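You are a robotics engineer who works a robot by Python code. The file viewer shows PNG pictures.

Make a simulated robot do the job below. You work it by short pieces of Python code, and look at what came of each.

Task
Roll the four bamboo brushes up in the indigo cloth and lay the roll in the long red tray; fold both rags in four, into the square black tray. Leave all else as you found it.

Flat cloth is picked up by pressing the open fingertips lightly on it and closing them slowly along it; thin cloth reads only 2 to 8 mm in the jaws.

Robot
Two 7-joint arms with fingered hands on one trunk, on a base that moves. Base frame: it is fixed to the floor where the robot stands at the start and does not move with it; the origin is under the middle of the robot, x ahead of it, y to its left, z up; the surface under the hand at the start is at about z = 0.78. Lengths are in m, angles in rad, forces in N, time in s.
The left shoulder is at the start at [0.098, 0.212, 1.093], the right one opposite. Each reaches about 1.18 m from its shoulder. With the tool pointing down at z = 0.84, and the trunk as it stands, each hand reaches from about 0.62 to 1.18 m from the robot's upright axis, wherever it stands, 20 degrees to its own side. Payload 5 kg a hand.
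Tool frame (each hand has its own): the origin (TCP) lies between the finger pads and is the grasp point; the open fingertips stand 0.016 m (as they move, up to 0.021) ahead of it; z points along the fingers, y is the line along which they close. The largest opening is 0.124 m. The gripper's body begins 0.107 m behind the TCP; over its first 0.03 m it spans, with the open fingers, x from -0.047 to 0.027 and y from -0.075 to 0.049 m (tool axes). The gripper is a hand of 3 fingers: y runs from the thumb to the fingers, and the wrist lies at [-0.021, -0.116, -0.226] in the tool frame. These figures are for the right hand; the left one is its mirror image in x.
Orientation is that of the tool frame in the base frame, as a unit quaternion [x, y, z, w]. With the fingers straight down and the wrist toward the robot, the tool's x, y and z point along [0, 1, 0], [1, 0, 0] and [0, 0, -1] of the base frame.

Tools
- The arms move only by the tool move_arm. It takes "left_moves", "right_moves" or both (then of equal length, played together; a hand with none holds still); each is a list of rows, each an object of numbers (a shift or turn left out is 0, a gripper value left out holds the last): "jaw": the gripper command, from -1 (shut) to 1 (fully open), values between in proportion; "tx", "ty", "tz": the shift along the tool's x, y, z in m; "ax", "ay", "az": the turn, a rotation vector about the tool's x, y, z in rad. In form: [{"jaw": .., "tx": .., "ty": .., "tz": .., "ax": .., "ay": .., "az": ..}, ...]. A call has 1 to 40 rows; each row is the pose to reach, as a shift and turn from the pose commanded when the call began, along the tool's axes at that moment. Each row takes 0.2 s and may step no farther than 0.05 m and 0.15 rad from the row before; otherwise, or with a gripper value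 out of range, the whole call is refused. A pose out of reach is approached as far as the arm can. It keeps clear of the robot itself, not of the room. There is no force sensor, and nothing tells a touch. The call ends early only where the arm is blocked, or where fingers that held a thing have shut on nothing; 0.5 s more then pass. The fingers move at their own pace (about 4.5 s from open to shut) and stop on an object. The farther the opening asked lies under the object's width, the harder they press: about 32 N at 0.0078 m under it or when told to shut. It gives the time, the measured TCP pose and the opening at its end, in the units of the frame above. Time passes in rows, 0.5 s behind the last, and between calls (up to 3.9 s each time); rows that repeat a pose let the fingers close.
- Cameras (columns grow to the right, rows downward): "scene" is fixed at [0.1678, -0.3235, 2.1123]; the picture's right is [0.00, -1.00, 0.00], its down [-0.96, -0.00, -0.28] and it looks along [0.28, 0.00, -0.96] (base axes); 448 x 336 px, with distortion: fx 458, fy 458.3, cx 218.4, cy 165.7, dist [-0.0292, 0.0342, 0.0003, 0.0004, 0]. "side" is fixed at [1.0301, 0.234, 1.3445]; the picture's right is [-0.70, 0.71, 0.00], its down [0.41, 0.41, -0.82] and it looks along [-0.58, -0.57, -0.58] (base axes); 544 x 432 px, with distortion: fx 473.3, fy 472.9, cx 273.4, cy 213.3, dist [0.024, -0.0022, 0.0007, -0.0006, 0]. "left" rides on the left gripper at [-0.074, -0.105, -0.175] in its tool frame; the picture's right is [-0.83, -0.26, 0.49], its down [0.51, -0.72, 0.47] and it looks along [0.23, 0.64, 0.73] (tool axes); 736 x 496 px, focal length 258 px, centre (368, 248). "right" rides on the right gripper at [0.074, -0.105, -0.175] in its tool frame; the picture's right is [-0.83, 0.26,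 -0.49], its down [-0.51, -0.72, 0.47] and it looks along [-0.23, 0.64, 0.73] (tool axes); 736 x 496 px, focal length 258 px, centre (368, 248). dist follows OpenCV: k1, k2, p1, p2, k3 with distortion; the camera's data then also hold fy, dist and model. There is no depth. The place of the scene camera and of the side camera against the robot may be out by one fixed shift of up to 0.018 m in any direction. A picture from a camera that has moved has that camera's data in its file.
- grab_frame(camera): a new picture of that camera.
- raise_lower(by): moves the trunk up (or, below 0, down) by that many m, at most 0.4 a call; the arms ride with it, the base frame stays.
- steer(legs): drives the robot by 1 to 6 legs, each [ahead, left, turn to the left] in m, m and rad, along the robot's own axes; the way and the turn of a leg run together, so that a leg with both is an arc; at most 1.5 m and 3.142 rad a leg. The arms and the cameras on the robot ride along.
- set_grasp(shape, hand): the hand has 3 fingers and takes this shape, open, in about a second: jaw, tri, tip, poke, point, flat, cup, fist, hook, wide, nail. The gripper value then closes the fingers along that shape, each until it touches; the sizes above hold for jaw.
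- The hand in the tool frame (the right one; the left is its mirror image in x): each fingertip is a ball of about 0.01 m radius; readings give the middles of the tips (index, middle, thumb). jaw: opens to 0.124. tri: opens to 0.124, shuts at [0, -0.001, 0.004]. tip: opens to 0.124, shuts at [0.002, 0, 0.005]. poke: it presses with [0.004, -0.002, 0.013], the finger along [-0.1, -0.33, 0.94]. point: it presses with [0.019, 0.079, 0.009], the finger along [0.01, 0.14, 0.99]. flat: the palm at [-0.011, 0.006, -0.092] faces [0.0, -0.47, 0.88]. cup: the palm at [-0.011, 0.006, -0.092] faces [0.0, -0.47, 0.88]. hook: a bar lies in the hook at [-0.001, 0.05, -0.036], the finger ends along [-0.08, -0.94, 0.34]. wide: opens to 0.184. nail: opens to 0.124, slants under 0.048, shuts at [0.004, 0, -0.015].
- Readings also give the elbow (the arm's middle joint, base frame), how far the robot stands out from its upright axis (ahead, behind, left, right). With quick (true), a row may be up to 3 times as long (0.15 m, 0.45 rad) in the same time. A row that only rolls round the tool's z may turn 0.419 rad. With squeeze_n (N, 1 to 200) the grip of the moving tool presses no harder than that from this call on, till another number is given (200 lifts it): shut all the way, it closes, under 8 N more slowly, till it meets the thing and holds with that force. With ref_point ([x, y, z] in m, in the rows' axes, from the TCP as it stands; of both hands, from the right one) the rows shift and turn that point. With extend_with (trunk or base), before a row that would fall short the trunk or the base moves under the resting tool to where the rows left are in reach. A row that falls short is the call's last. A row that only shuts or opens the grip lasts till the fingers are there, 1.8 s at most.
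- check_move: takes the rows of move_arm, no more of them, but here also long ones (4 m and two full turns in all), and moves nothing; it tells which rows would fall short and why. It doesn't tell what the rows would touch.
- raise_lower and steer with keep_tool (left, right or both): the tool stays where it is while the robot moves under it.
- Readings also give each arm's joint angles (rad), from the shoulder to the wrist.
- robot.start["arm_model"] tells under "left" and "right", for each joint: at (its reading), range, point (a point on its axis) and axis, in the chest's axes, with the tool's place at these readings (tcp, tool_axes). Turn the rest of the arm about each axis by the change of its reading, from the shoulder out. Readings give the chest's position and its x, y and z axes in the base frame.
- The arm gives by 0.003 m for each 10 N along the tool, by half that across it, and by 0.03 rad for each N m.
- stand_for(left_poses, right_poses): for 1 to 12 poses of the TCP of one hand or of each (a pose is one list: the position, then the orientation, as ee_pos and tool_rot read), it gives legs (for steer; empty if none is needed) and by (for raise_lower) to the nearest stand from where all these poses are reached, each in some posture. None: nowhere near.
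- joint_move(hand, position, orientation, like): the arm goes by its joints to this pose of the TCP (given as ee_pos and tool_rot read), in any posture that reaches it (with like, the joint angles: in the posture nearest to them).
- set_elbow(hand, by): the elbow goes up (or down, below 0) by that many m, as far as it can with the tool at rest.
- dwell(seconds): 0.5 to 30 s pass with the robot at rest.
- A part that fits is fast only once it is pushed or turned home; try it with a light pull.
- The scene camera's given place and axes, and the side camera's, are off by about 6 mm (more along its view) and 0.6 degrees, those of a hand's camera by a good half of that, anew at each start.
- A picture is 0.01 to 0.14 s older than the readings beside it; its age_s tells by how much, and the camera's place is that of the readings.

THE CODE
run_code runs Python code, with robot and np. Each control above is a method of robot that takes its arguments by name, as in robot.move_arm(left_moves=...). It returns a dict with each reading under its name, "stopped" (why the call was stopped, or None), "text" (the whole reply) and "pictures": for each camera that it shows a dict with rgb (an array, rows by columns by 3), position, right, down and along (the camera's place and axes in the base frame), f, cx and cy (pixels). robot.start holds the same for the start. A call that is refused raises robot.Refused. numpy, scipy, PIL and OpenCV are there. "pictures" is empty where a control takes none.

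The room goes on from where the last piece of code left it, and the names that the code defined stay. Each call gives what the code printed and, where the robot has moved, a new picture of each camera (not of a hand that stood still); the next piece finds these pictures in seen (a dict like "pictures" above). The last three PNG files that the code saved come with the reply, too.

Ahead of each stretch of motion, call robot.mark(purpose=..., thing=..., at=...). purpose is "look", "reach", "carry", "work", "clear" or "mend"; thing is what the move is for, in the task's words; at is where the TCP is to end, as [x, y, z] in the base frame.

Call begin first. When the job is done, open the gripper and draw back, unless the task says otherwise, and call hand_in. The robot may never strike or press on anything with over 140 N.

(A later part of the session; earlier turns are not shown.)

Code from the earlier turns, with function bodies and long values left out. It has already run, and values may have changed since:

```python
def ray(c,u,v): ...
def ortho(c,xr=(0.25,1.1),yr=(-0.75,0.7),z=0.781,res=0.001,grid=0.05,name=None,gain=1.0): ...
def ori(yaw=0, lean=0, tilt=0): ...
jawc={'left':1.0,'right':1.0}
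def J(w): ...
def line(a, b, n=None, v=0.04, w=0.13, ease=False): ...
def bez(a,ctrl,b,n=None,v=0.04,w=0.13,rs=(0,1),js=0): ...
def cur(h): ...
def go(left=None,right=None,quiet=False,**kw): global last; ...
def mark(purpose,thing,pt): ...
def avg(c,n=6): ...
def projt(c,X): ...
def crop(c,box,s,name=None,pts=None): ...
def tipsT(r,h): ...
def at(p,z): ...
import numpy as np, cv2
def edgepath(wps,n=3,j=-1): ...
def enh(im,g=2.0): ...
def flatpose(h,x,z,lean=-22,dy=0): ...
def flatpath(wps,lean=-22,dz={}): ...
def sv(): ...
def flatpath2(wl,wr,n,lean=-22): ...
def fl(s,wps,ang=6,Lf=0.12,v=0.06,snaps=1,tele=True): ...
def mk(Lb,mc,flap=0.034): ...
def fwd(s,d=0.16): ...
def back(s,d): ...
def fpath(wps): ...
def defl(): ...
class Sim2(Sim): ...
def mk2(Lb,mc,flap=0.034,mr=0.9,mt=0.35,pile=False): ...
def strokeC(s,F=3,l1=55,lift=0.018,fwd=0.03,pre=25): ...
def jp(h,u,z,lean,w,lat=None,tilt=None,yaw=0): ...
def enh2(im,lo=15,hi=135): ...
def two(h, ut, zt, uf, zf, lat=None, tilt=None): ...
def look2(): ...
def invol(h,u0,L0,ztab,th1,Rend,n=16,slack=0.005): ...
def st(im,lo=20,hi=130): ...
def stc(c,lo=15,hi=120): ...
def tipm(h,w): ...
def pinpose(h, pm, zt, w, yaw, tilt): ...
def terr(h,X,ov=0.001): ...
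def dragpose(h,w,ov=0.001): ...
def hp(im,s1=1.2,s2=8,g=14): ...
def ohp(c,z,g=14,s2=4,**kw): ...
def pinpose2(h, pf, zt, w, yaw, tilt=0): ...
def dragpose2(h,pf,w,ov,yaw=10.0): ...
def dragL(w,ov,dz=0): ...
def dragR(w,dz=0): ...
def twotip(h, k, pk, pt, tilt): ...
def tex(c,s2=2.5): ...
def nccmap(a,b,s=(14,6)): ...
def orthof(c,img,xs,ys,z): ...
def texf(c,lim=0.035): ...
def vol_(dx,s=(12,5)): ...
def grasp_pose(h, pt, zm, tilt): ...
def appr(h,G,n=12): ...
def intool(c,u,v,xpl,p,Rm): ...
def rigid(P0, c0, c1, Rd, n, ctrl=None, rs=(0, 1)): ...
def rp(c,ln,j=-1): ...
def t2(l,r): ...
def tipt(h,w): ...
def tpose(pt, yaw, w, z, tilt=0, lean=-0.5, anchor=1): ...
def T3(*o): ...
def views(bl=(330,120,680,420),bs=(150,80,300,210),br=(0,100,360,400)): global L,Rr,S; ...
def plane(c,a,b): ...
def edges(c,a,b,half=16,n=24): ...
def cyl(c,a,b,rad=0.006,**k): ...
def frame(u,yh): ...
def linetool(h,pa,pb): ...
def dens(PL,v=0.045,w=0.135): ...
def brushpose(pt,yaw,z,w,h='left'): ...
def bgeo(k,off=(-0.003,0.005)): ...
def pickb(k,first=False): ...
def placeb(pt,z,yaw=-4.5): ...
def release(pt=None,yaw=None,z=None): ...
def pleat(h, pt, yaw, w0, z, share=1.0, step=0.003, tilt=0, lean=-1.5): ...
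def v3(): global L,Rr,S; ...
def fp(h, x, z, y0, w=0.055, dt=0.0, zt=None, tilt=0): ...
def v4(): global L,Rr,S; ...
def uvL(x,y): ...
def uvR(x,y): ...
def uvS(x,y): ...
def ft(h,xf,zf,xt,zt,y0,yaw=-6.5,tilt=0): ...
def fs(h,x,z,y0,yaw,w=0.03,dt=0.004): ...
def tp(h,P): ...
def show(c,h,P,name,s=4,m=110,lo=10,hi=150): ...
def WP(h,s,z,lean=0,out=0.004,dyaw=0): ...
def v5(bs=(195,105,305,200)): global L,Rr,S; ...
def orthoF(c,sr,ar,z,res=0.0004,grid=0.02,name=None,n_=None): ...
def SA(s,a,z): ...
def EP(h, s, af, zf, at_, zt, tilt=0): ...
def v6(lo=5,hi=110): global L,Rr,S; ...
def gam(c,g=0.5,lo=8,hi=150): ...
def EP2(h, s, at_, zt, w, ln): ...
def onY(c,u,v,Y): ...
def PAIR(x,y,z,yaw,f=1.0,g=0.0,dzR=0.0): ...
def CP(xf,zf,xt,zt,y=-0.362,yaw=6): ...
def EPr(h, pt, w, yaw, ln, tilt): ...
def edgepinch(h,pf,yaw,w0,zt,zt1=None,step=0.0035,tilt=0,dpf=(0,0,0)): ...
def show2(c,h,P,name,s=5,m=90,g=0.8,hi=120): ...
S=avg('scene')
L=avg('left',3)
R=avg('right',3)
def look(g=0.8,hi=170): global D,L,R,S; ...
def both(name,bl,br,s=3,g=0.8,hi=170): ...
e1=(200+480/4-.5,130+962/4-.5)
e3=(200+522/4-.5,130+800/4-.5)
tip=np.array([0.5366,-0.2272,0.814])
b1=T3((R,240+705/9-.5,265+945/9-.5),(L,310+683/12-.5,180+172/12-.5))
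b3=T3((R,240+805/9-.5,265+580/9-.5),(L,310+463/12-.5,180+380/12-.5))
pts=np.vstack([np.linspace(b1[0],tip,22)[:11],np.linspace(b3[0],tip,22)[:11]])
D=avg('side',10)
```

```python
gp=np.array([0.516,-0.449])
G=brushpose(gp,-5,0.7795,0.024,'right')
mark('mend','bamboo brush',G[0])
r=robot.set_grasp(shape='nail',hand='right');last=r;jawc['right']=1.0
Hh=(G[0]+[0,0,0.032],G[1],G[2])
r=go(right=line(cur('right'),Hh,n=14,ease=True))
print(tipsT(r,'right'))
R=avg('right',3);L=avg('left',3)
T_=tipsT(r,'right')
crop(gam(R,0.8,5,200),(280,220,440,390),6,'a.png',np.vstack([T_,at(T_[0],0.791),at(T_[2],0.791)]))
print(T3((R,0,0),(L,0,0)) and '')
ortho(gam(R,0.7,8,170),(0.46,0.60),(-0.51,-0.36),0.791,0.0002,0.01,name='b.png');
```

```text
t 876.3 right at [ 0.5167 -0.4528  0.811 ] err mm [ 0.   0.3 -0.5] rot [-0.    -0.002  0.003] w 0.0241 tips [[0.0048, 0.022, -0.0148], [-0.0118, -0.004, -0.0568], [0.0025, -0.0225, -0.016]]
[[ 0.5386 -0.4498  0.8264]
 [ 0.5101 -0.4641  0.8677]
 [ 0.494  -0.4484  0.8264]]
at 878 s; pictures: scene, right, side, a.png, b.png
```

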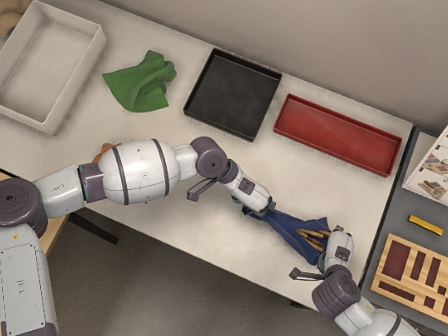

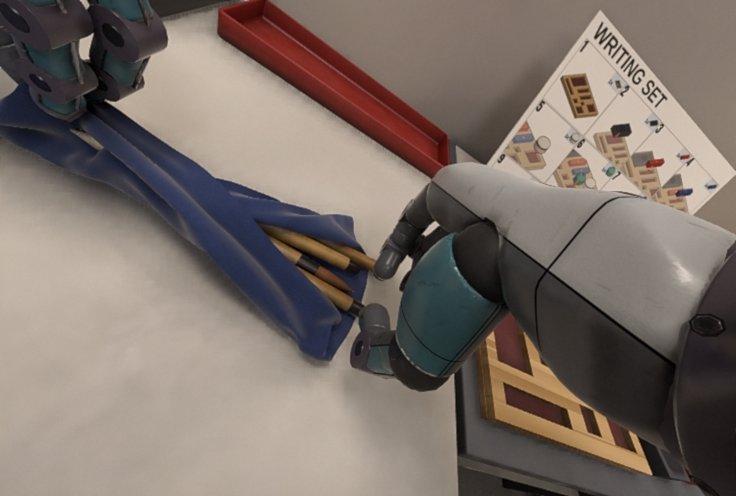

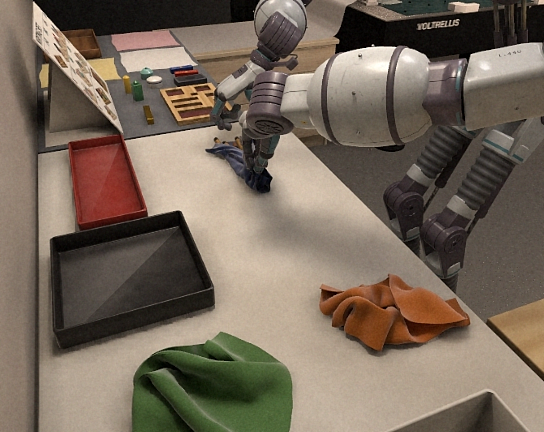

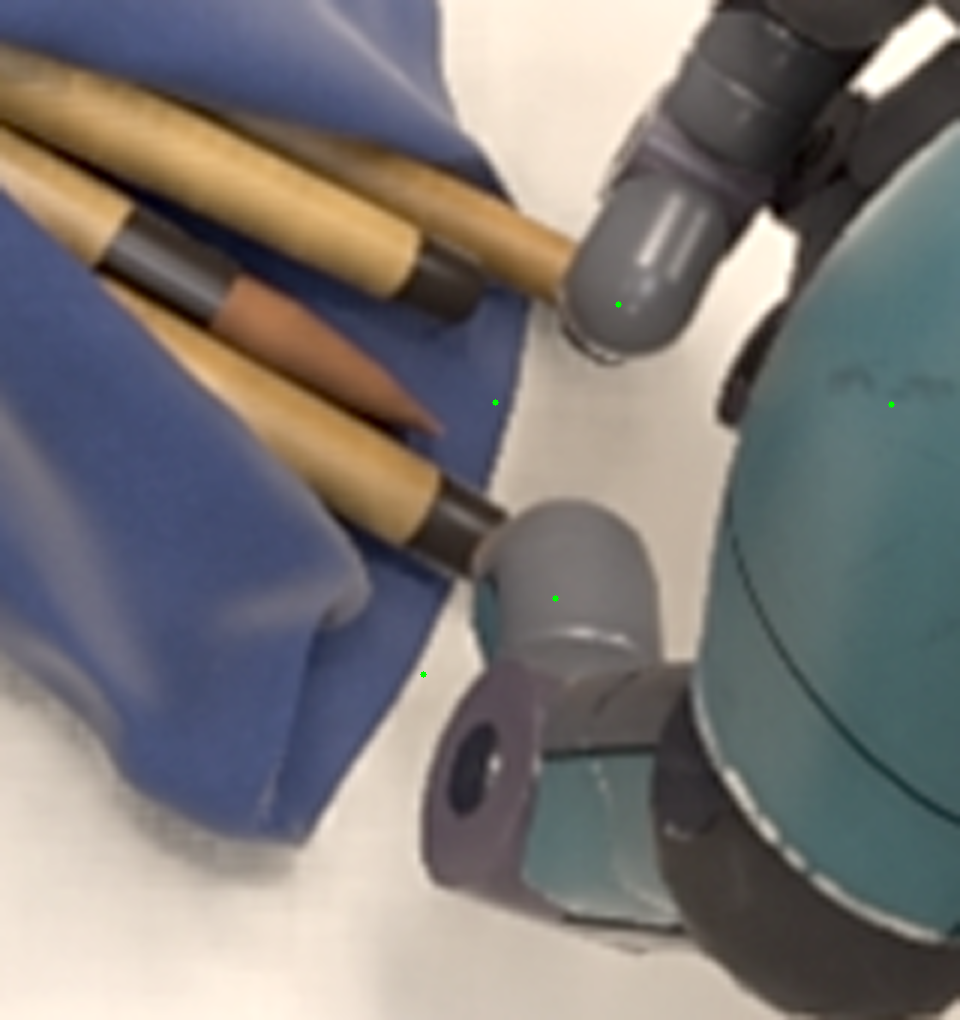

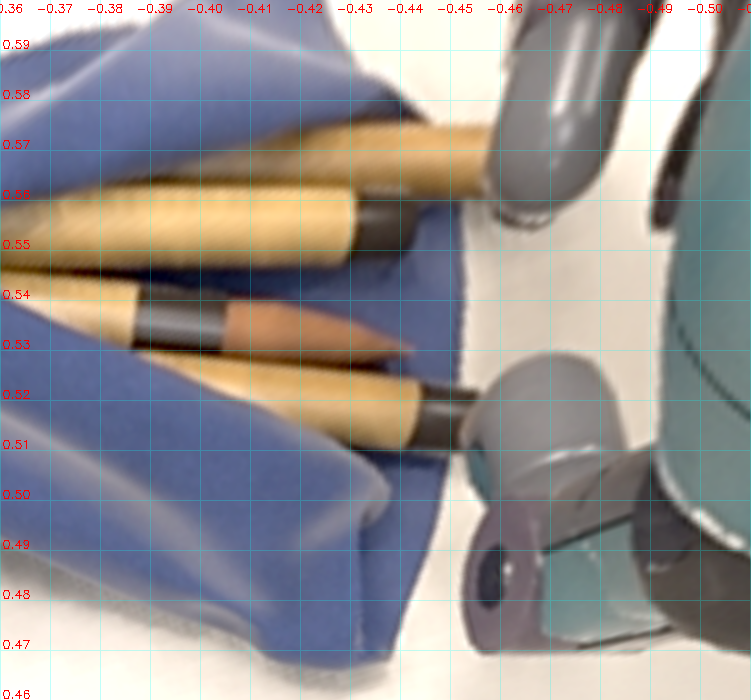

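```python
G=brushpose([0.5165,-0.447],-5,0.7790,0.024,'right')
mark('mend','bamboo brush',G[0])
r=go(right=line(cur('right'),G,n=4,ease=True)+[(G[0],G[1],-1)],squeeze_n=6)
ax=np.array([0.5156,-0.4507,0.7912])-tip;ax/=np.linalg.norm(ax);ax[2]=0
Q=(G[0]+ax*0.035+[0,0,0.003],G[1],-1)
mark('mend','bamboo brush',Q[0])
r=go(right=line(cur('right'),Q,n=6,ease=True))
look()
crop(gam(R,0.7,5,170),(0,40,440,400),3,'a.png')
crop(gam(L,0.6,5,130),(310,160,470,380),5,'b.png')
crop(gam(D,0.7,5,200),(180,110,300,210),8,'c.png')
```

```text
t 880.9 right at [ 0.5175 -0.4508  0.7795] err mm [0.4 0.3 0.5] rot [-0.    -0.002  0.003] w 0.0056 tips [[0.0064, 0.0112, -0.014], [-0.0113, -0.004, -0.0683], [0.0024, -0.0154, -0.0166]]
t 882.6 right at [ 0.5135 -0.4855  0.7811] err mm [-0.3  0.2 -0.9] rot [-0.    -0.002  0.003] w 0.0055 tips [[0.0064, 0.0112, -0.014], [-0.0124, -0.0022, -0.0708], [0.0024, -0.0154, -0.0166]]
at 885 s; pictures: scene, right, side, a.png, b.png, c.png
```

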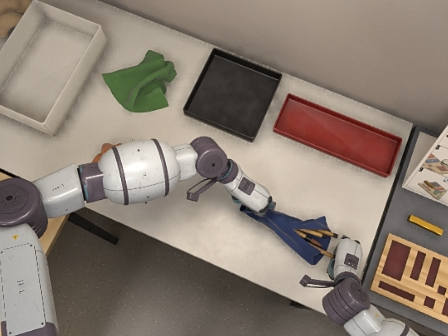

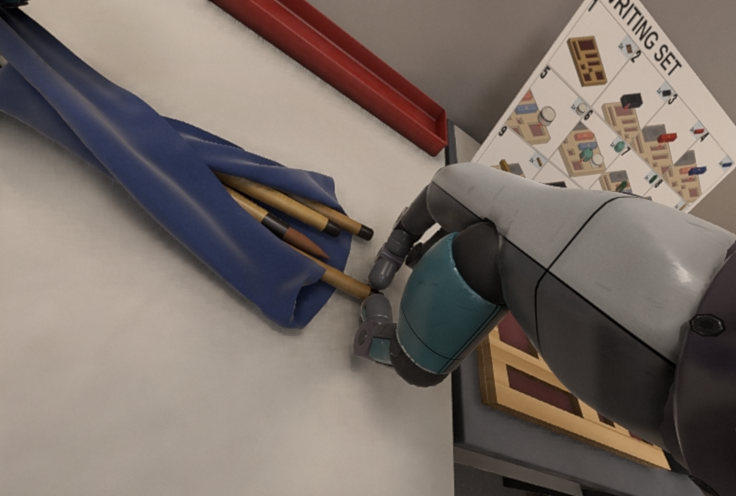

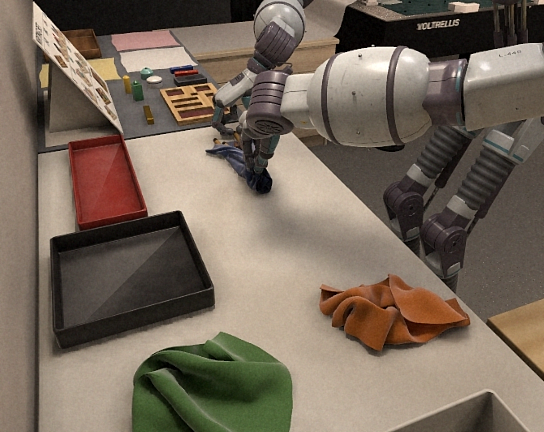

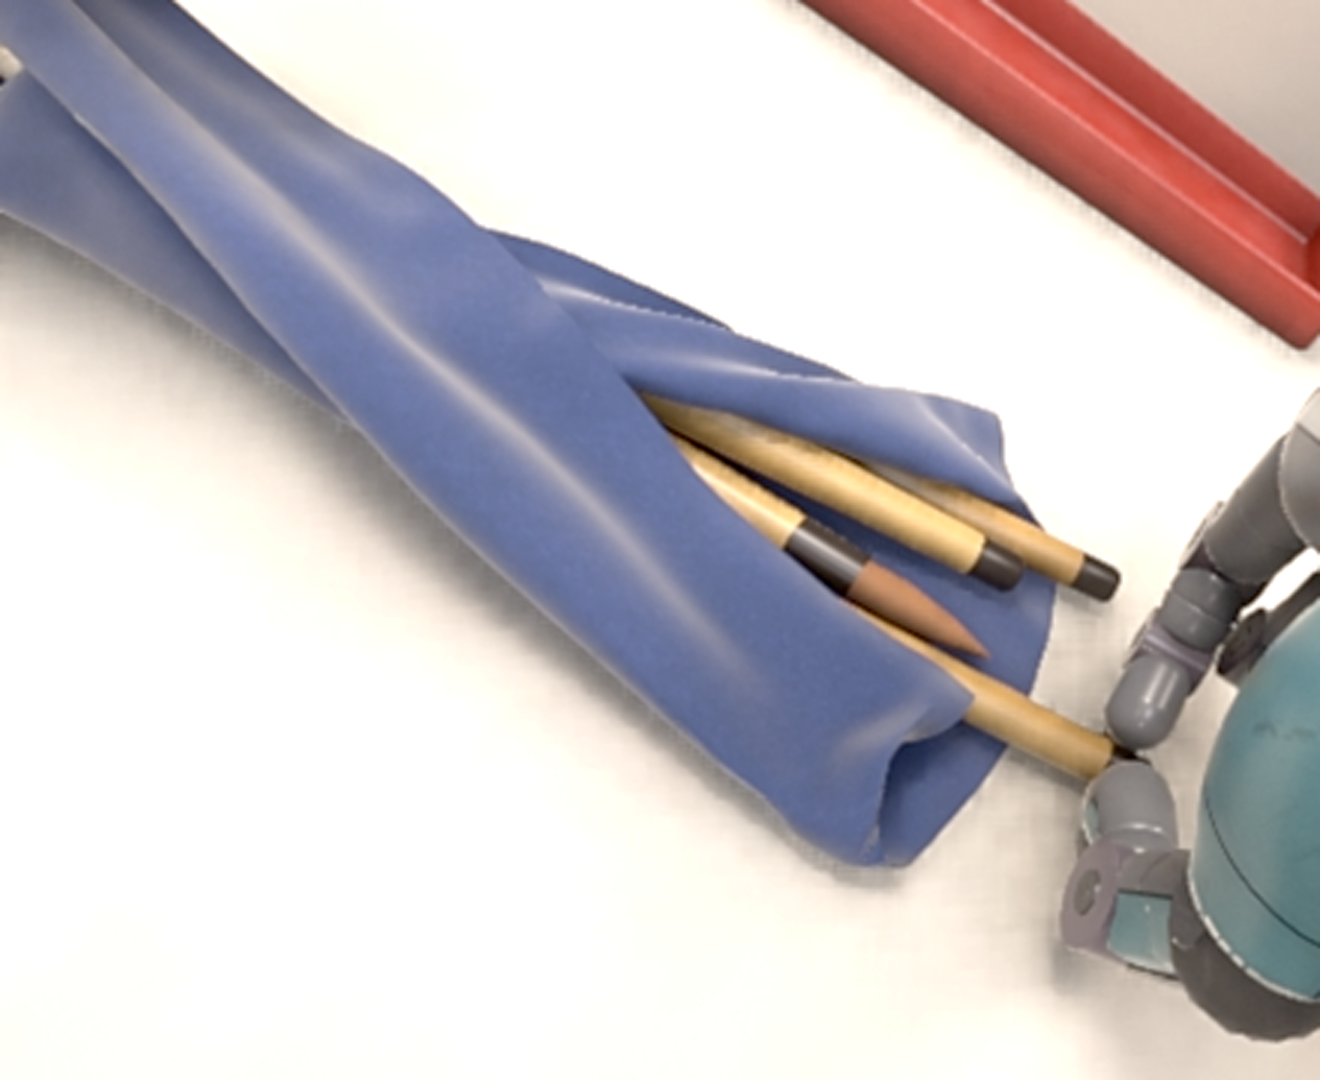

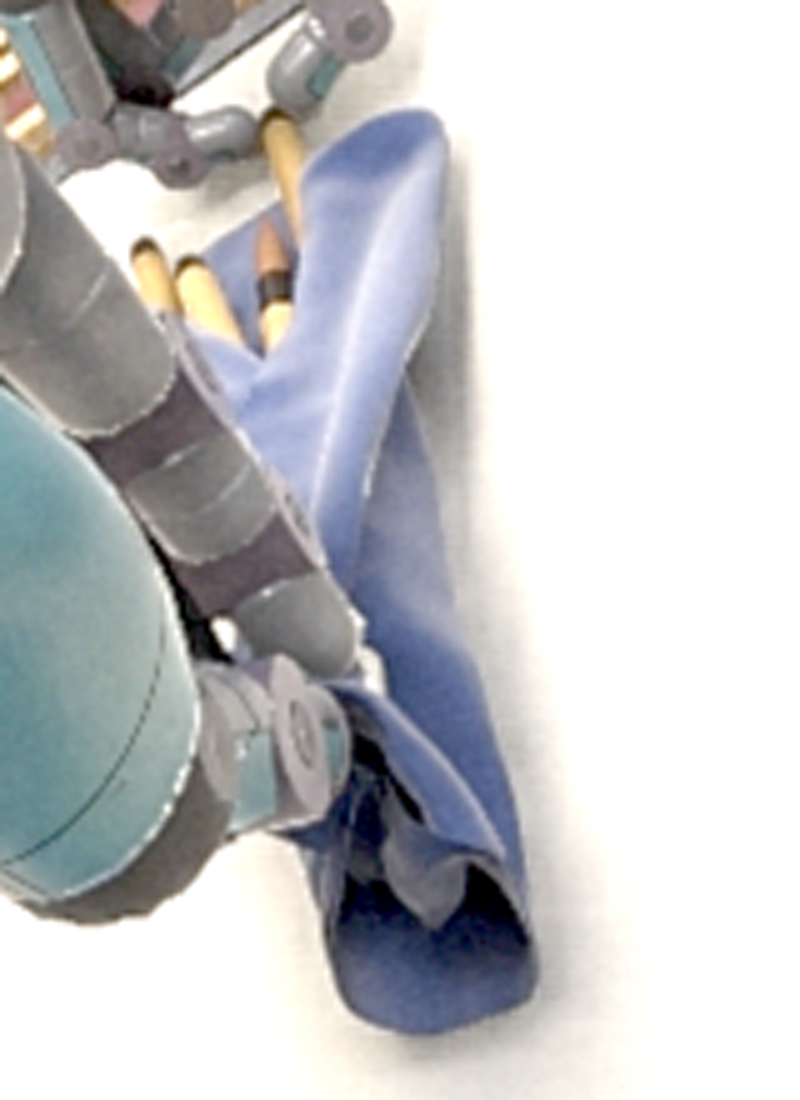

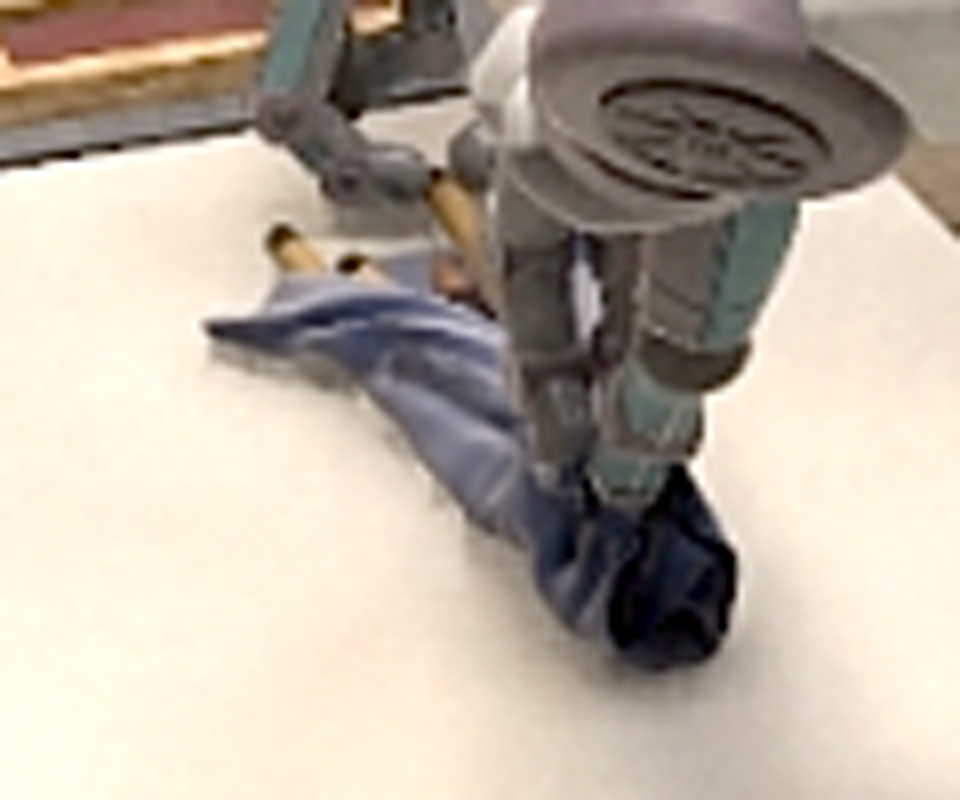

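```python
crop(gam(L,0.6,5,130),(340,250,440,370),9,'a.png')
crop(gam(R,0.7,5,170),(0,0,130,130),8,'b.png')
ortho(gam(S,0.7,5,220),(0.44,0.66),(-0.53,-0.15),0.80,0.00035,name='c.png');
```

```text
at 885 s; pictures: a.png, b.png, c.png
```

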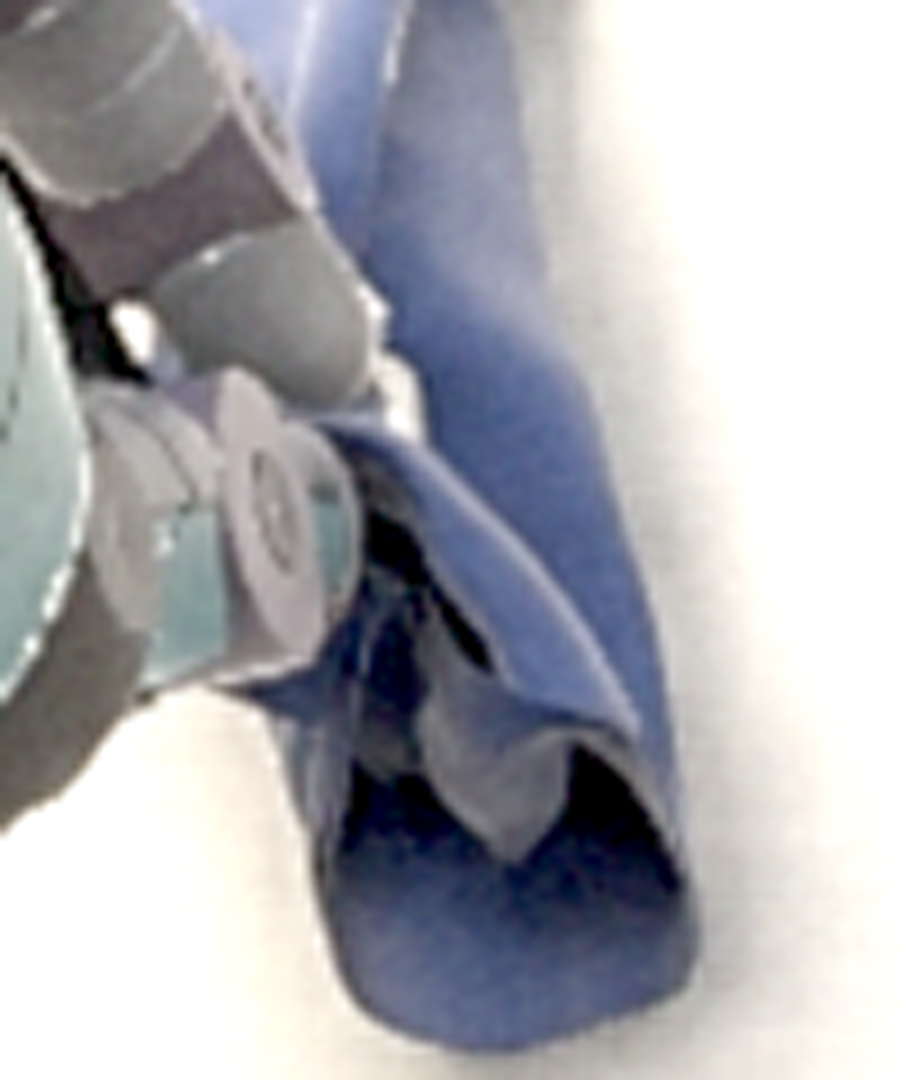

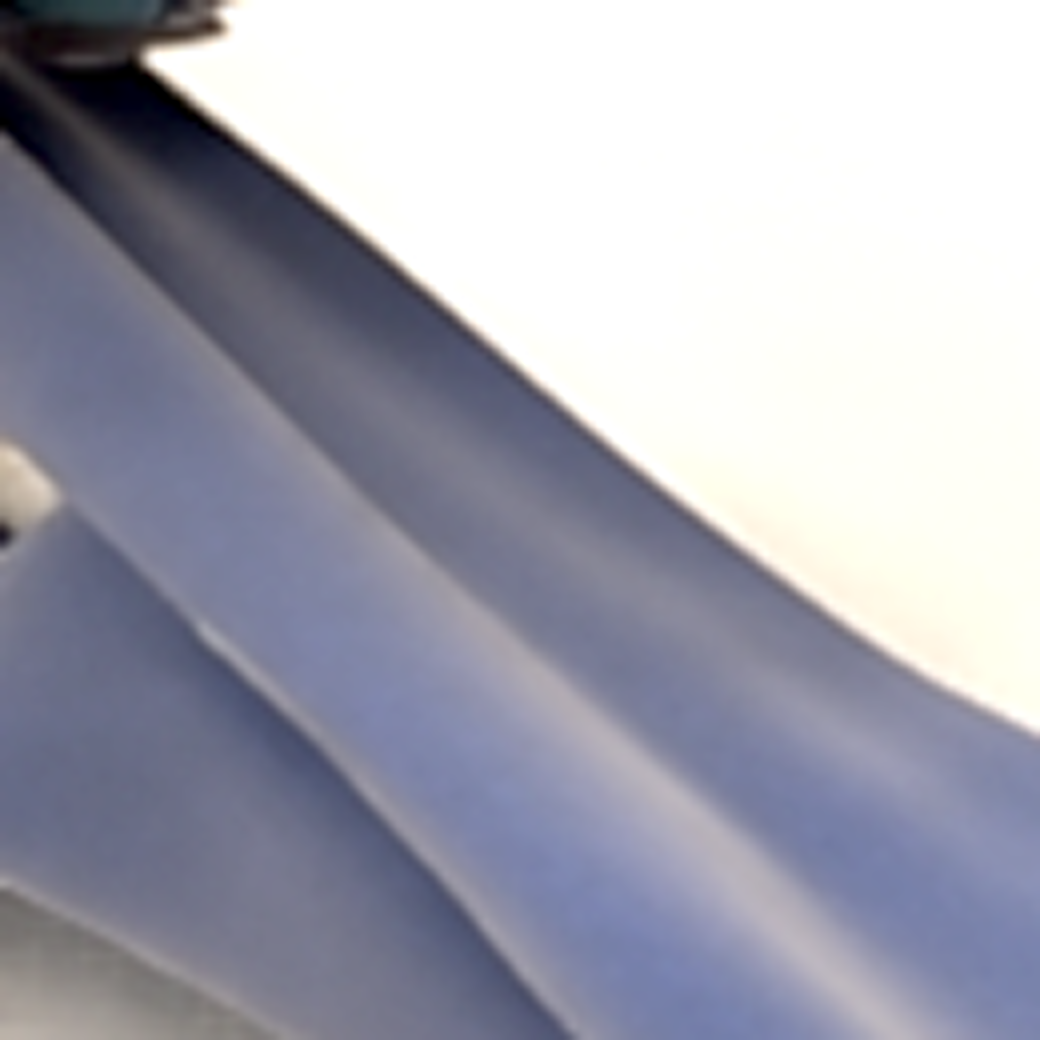

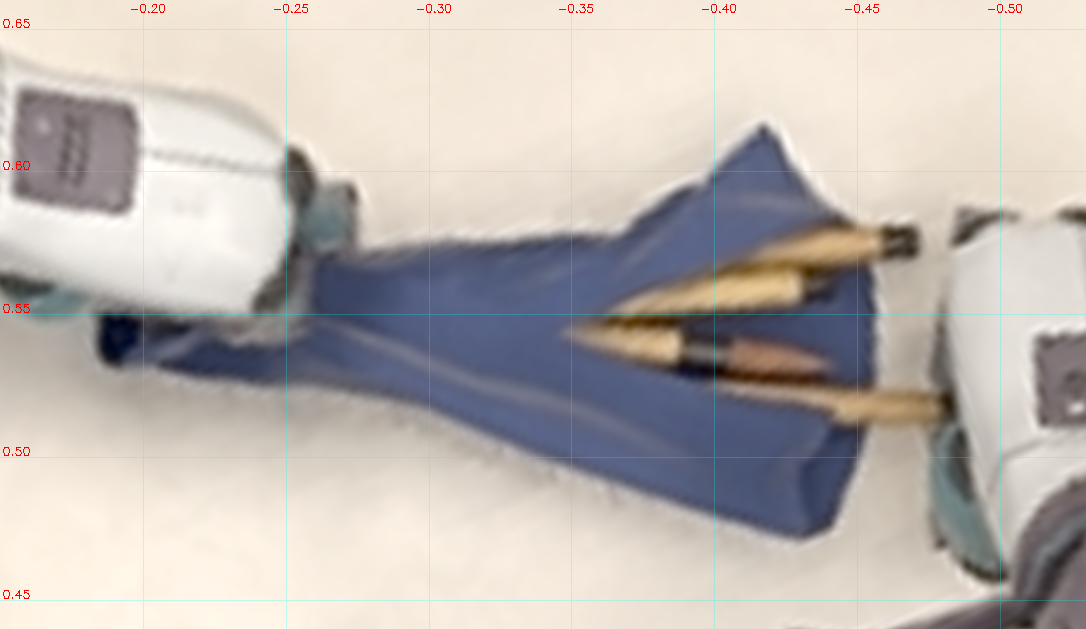

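```python
print(T3((R,3,60),(L,384,293.5)))
o,d=ray(R,25.7,79);print([onY(R,25.7,79,y) for y in(-0.25,-0.27,-0.29)])
print(projt(R,tip+ax*0.035),projt(R,tip),projt(L,tip+ax*0.035),projt(L,tip))
crop(gam(avg('side',10),0.5,5,130),(230,160,285,205),18,'a.png')
```

```text
(array([ 0.5363, -0.2368,  0.8102]), [0.0008, 0.0008])
[array([ 0.5327, -0.25  ,  0.8103]), array([ 0.5169, -0.27  ,  0.8289]), array([ 0.501 , -0.29  ,  0.8475])]
[[51.4432 86.0859]] [[-25.7301  40.5264]] [[377.5296 271.5981]] [[383.4004 299.5045]]
at 891 s; pictures: a.png
```

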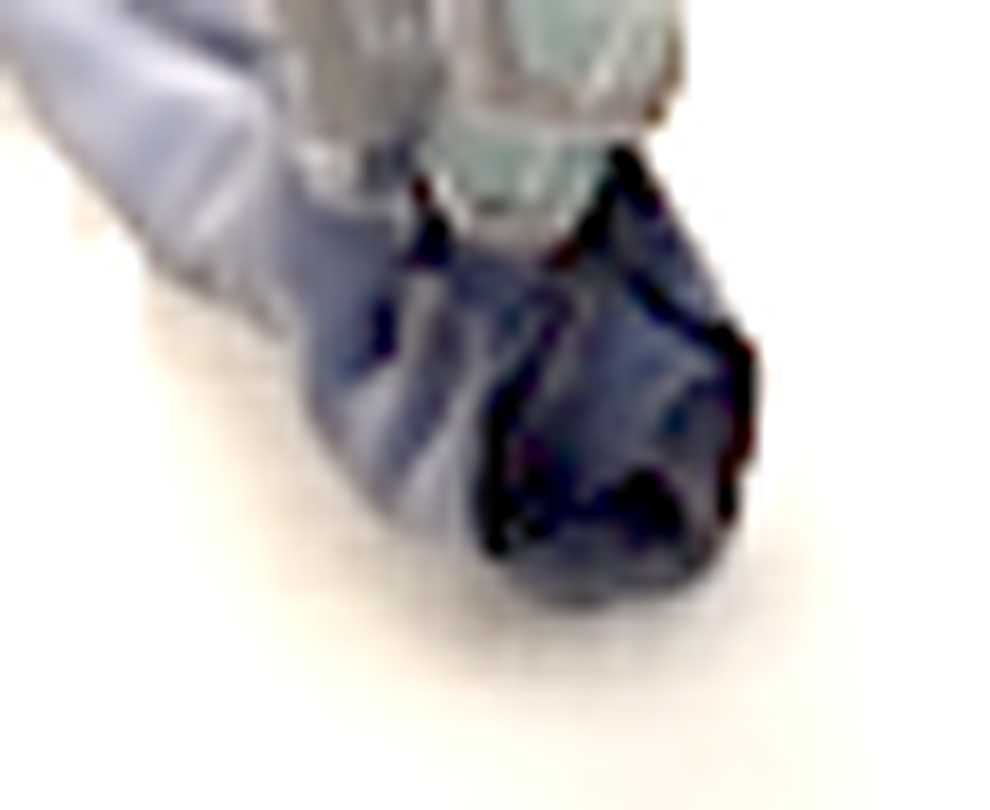

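```python
p,Rm,_=cur('right')
mark('mend','bamboo brush',[0.56,-0.438,0.797])
r=go(right=[(p-[0,0,0.002],Rm,J(0.02)),(p-[0,0,0.002],Rm,J(0.022))]+bez((p,Rm,J(0.024)),[p+[0,0,0.03]],(np.array([0.545,-0.46,0.835]),ori(2,-1.5),J(0.04)),n=5),quiet=True)
r=robot.set_grasp(shape='jaw',hand='right');last=r;jawc['right']=1.0
Hh=(np.array([0.561,-0.438,0.822]),ori(4,-1.5),J(0.034))
r=go(right=line(cur('right'),Hh,n=10,ease=True))
R=avg('right',3);T_=tipsT(r,'right');print(T_)
crop(gam(R,0.8,5,200),(250,200,440,390),5,'a.png',np.vstack([at(t,0.791) for t in T_]))
ortho(gam(R,0.7,8,170),(0.48,0.63),(-0.51,-0.36),0.791,0.0002,0.01,name='b.png');
```

```text
t 897.5 right at [ 0.561  -0.438   0.8212] err mm [-0.   0.  -0.8] rot [-0.003  0.001  0.001] w 0.0341 tips [[0.0095, 0.026, 0.005], [-0.0145, 0.0252, 0.0053], [0.0005, -0.0283, 0.0042]]
[[ 0.5863 -0.4267  0.8168]
 [ 0.5872 -0.4507  0.8166]
 [ 0.5328 -0.4395  0.8163]]
at 898 s; pictures: scene, right, side, a.png, b.png
```

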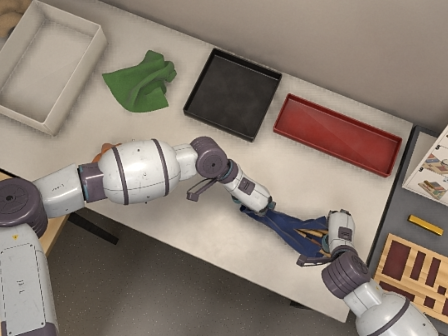

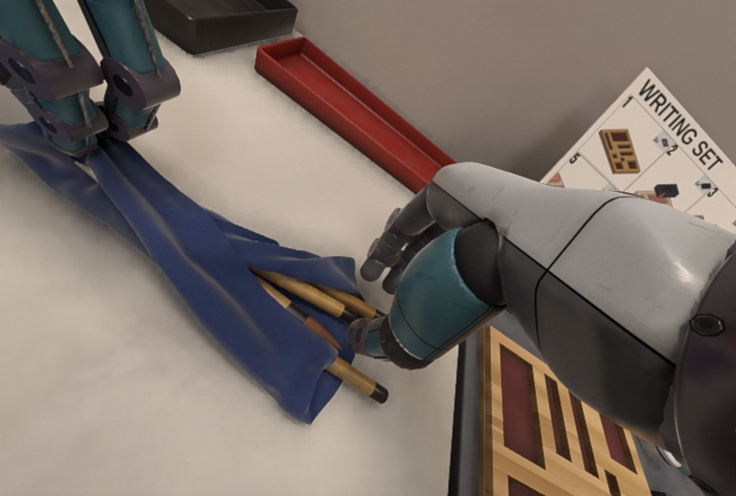

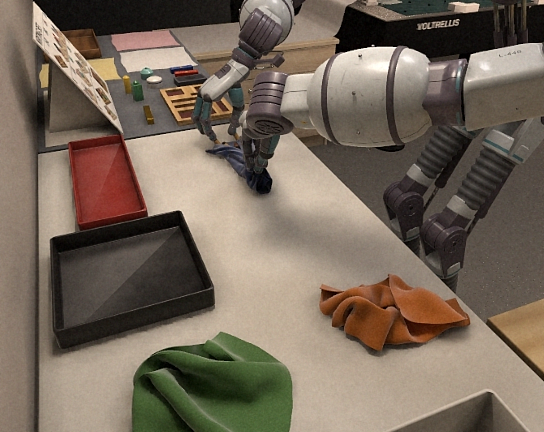

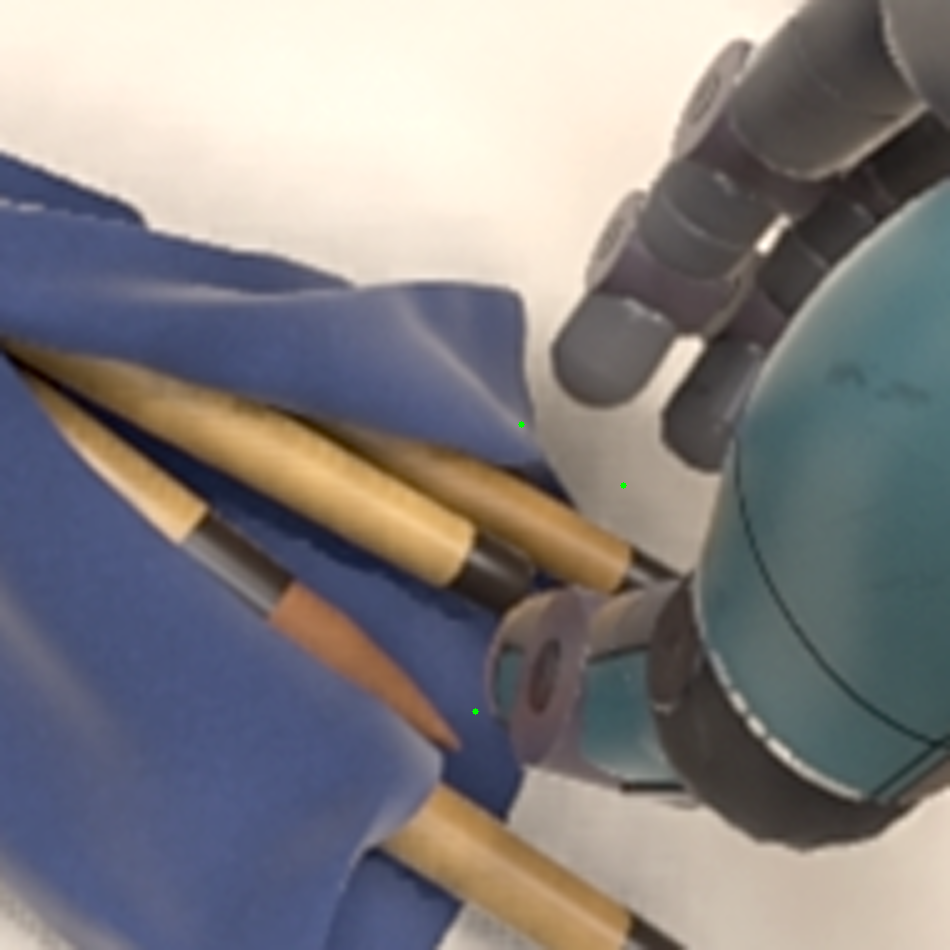

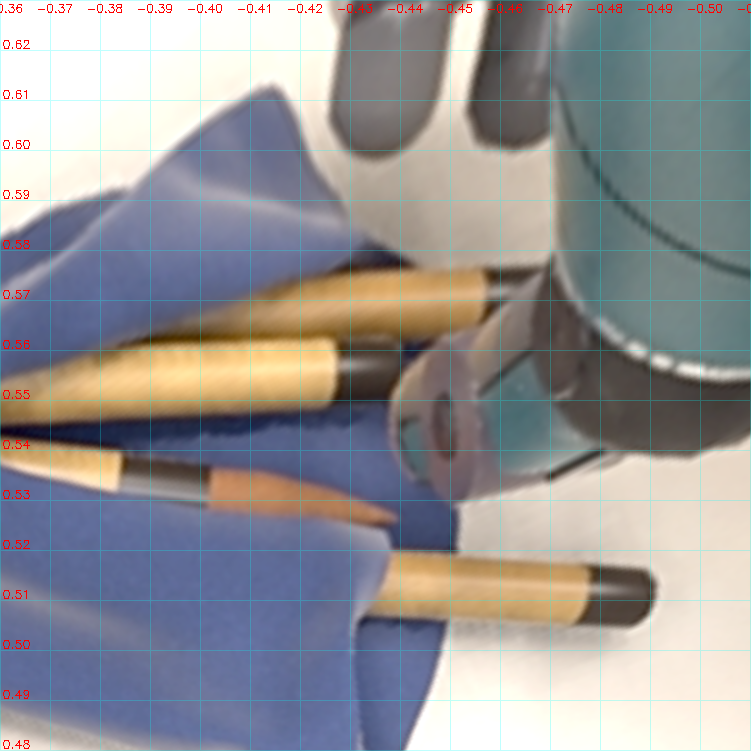

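```python
G=(np.array([0.5635,-0.4345,0.7988]),ori(-7,-1.5),J(0.034))
mark('mend','bamboo brush',G[0])
r=go(right=line(cur('right'),G,n=4,ease=True)+[(G[0],G[1],J(0.012))],squeeze_n=6)
Q=(G[0]+np.array([0.004,-0.04,0.002]),G[1],J(0.012))
mark('mend','bamboo brush',Q[0])
r=go(right=line(cur('right'),Q,n=6,ease=True))
look()
crop(gam(R,0.7,5,170),(0,40,440,400),3,'a.png')
crop(gam(L,0.6,5,130),(310,160,470,380),5,'b.png')
crop(gam(D,0.7,5,200),(180,110,300,210),8,'c.png')
```

```text
t 904.8 right at [ 0.5636 -0.4344  0.8001] err mm [0.1 0.1 1.3] rot [-0.006  0.    -0.   ] w 0.017 tips [[0.0092, 0.0158, 0.0039], [-0.0158, 0.0167, 0.0042], [0.0002, -0.0175, 0.0026]]
t 906.6 right at [ 0.5675 -0.4742  0.8019] err mm [0.  0.3 1.1] rot [-0.006  0.    -0.   ] w 0.0155 tips [[0.0089, 0.0142, 0.0043], [-0.0157, 0.0144, 0.0041], [0.0008, -0.0133, 0.0023]]
at 909 s; pictures: scene, right, side, a.png, b.png, c.png
```

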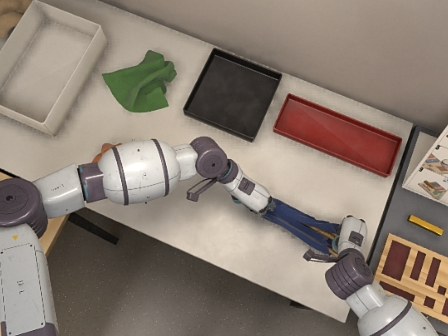

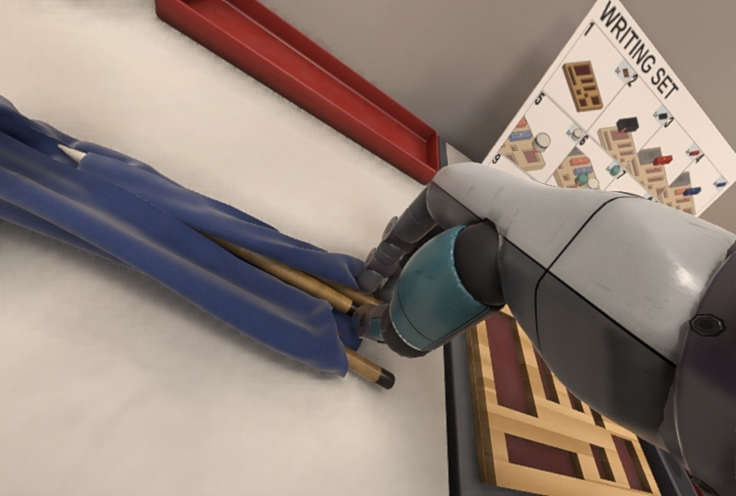

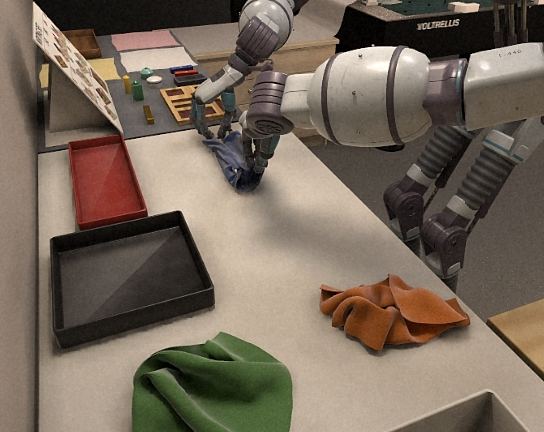

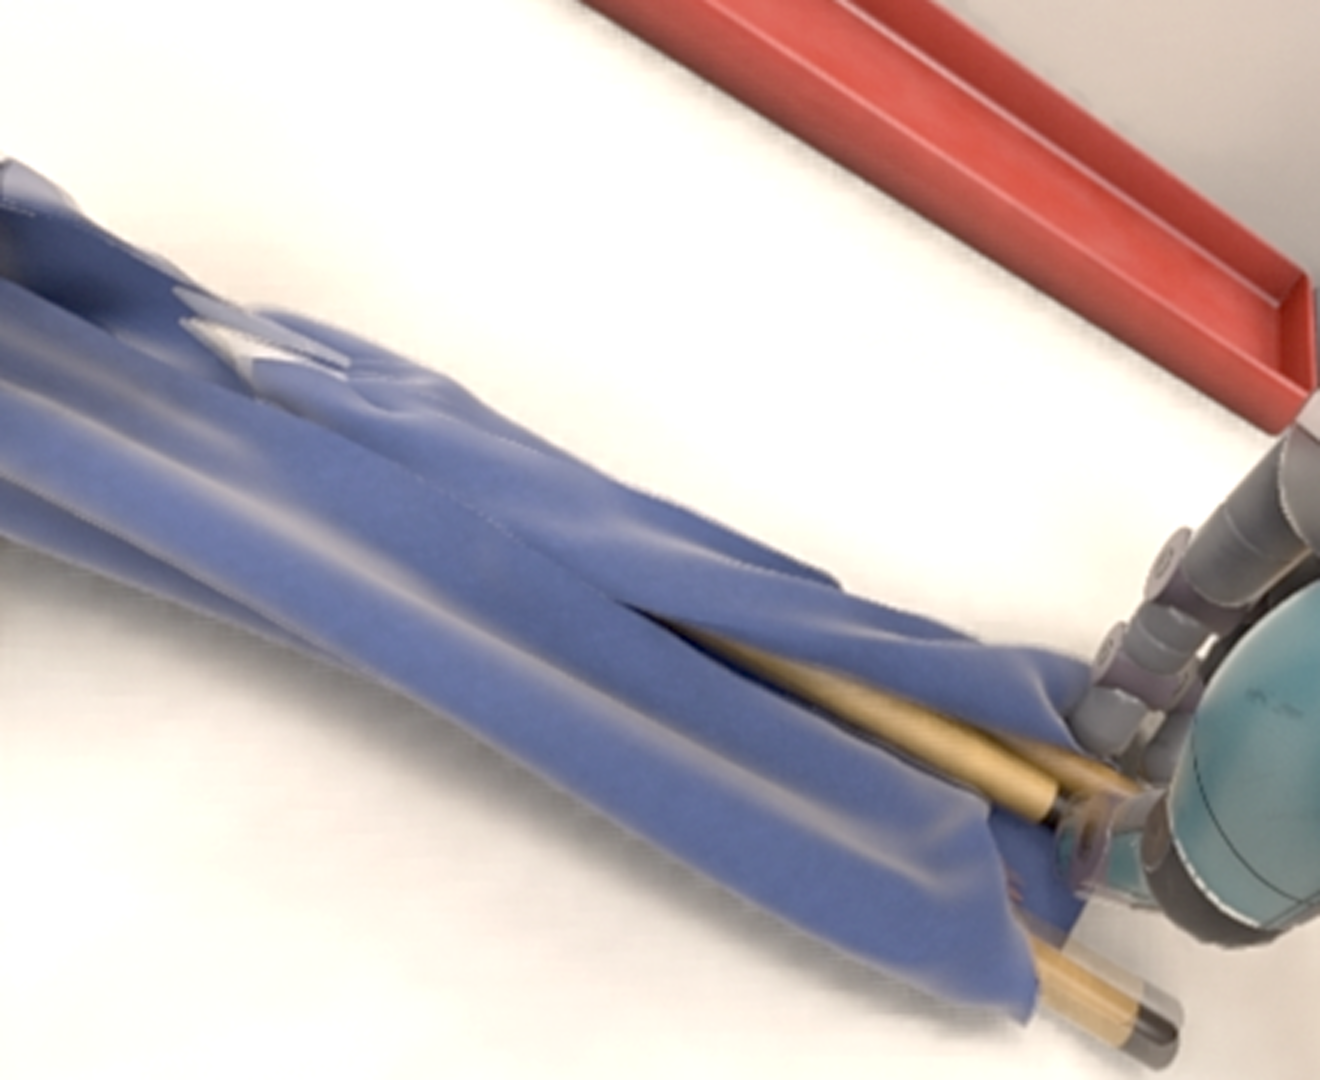

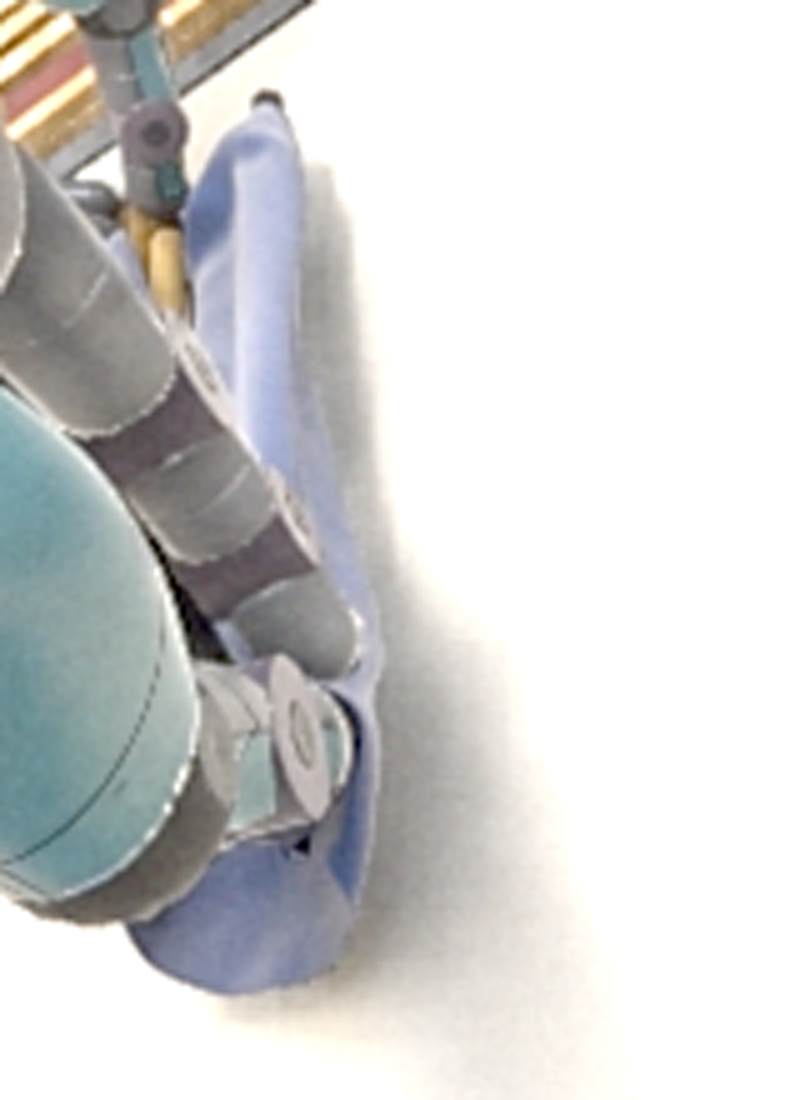

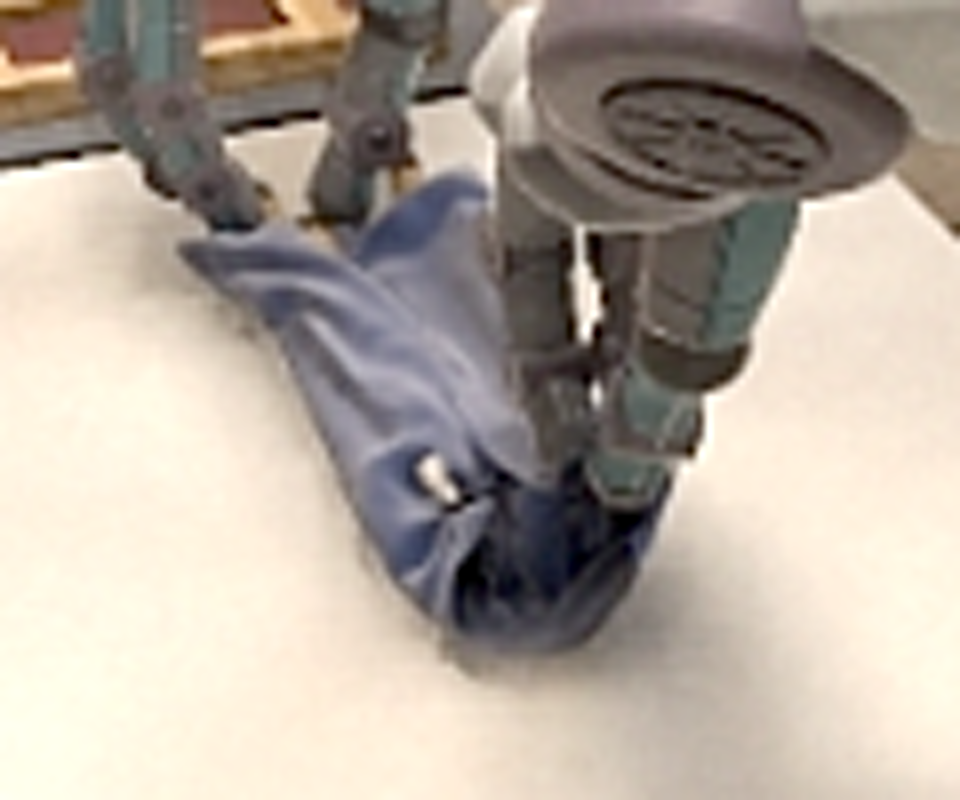

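```python
look()
crop(gam(R,0.7,5,170),(0,60,440,420),3,'a.png')
ortho(gam(S,0.7,5,220),(0.46,0.68),(-0.55,-0.17),0.795,0.00035,name='b.png')
crop(gam(avg('side',8),0.6,5,170),(195,120,285,200),11,'c.png')
```

```text
at 918 s; pictures: a.png, b.png, c.png
```

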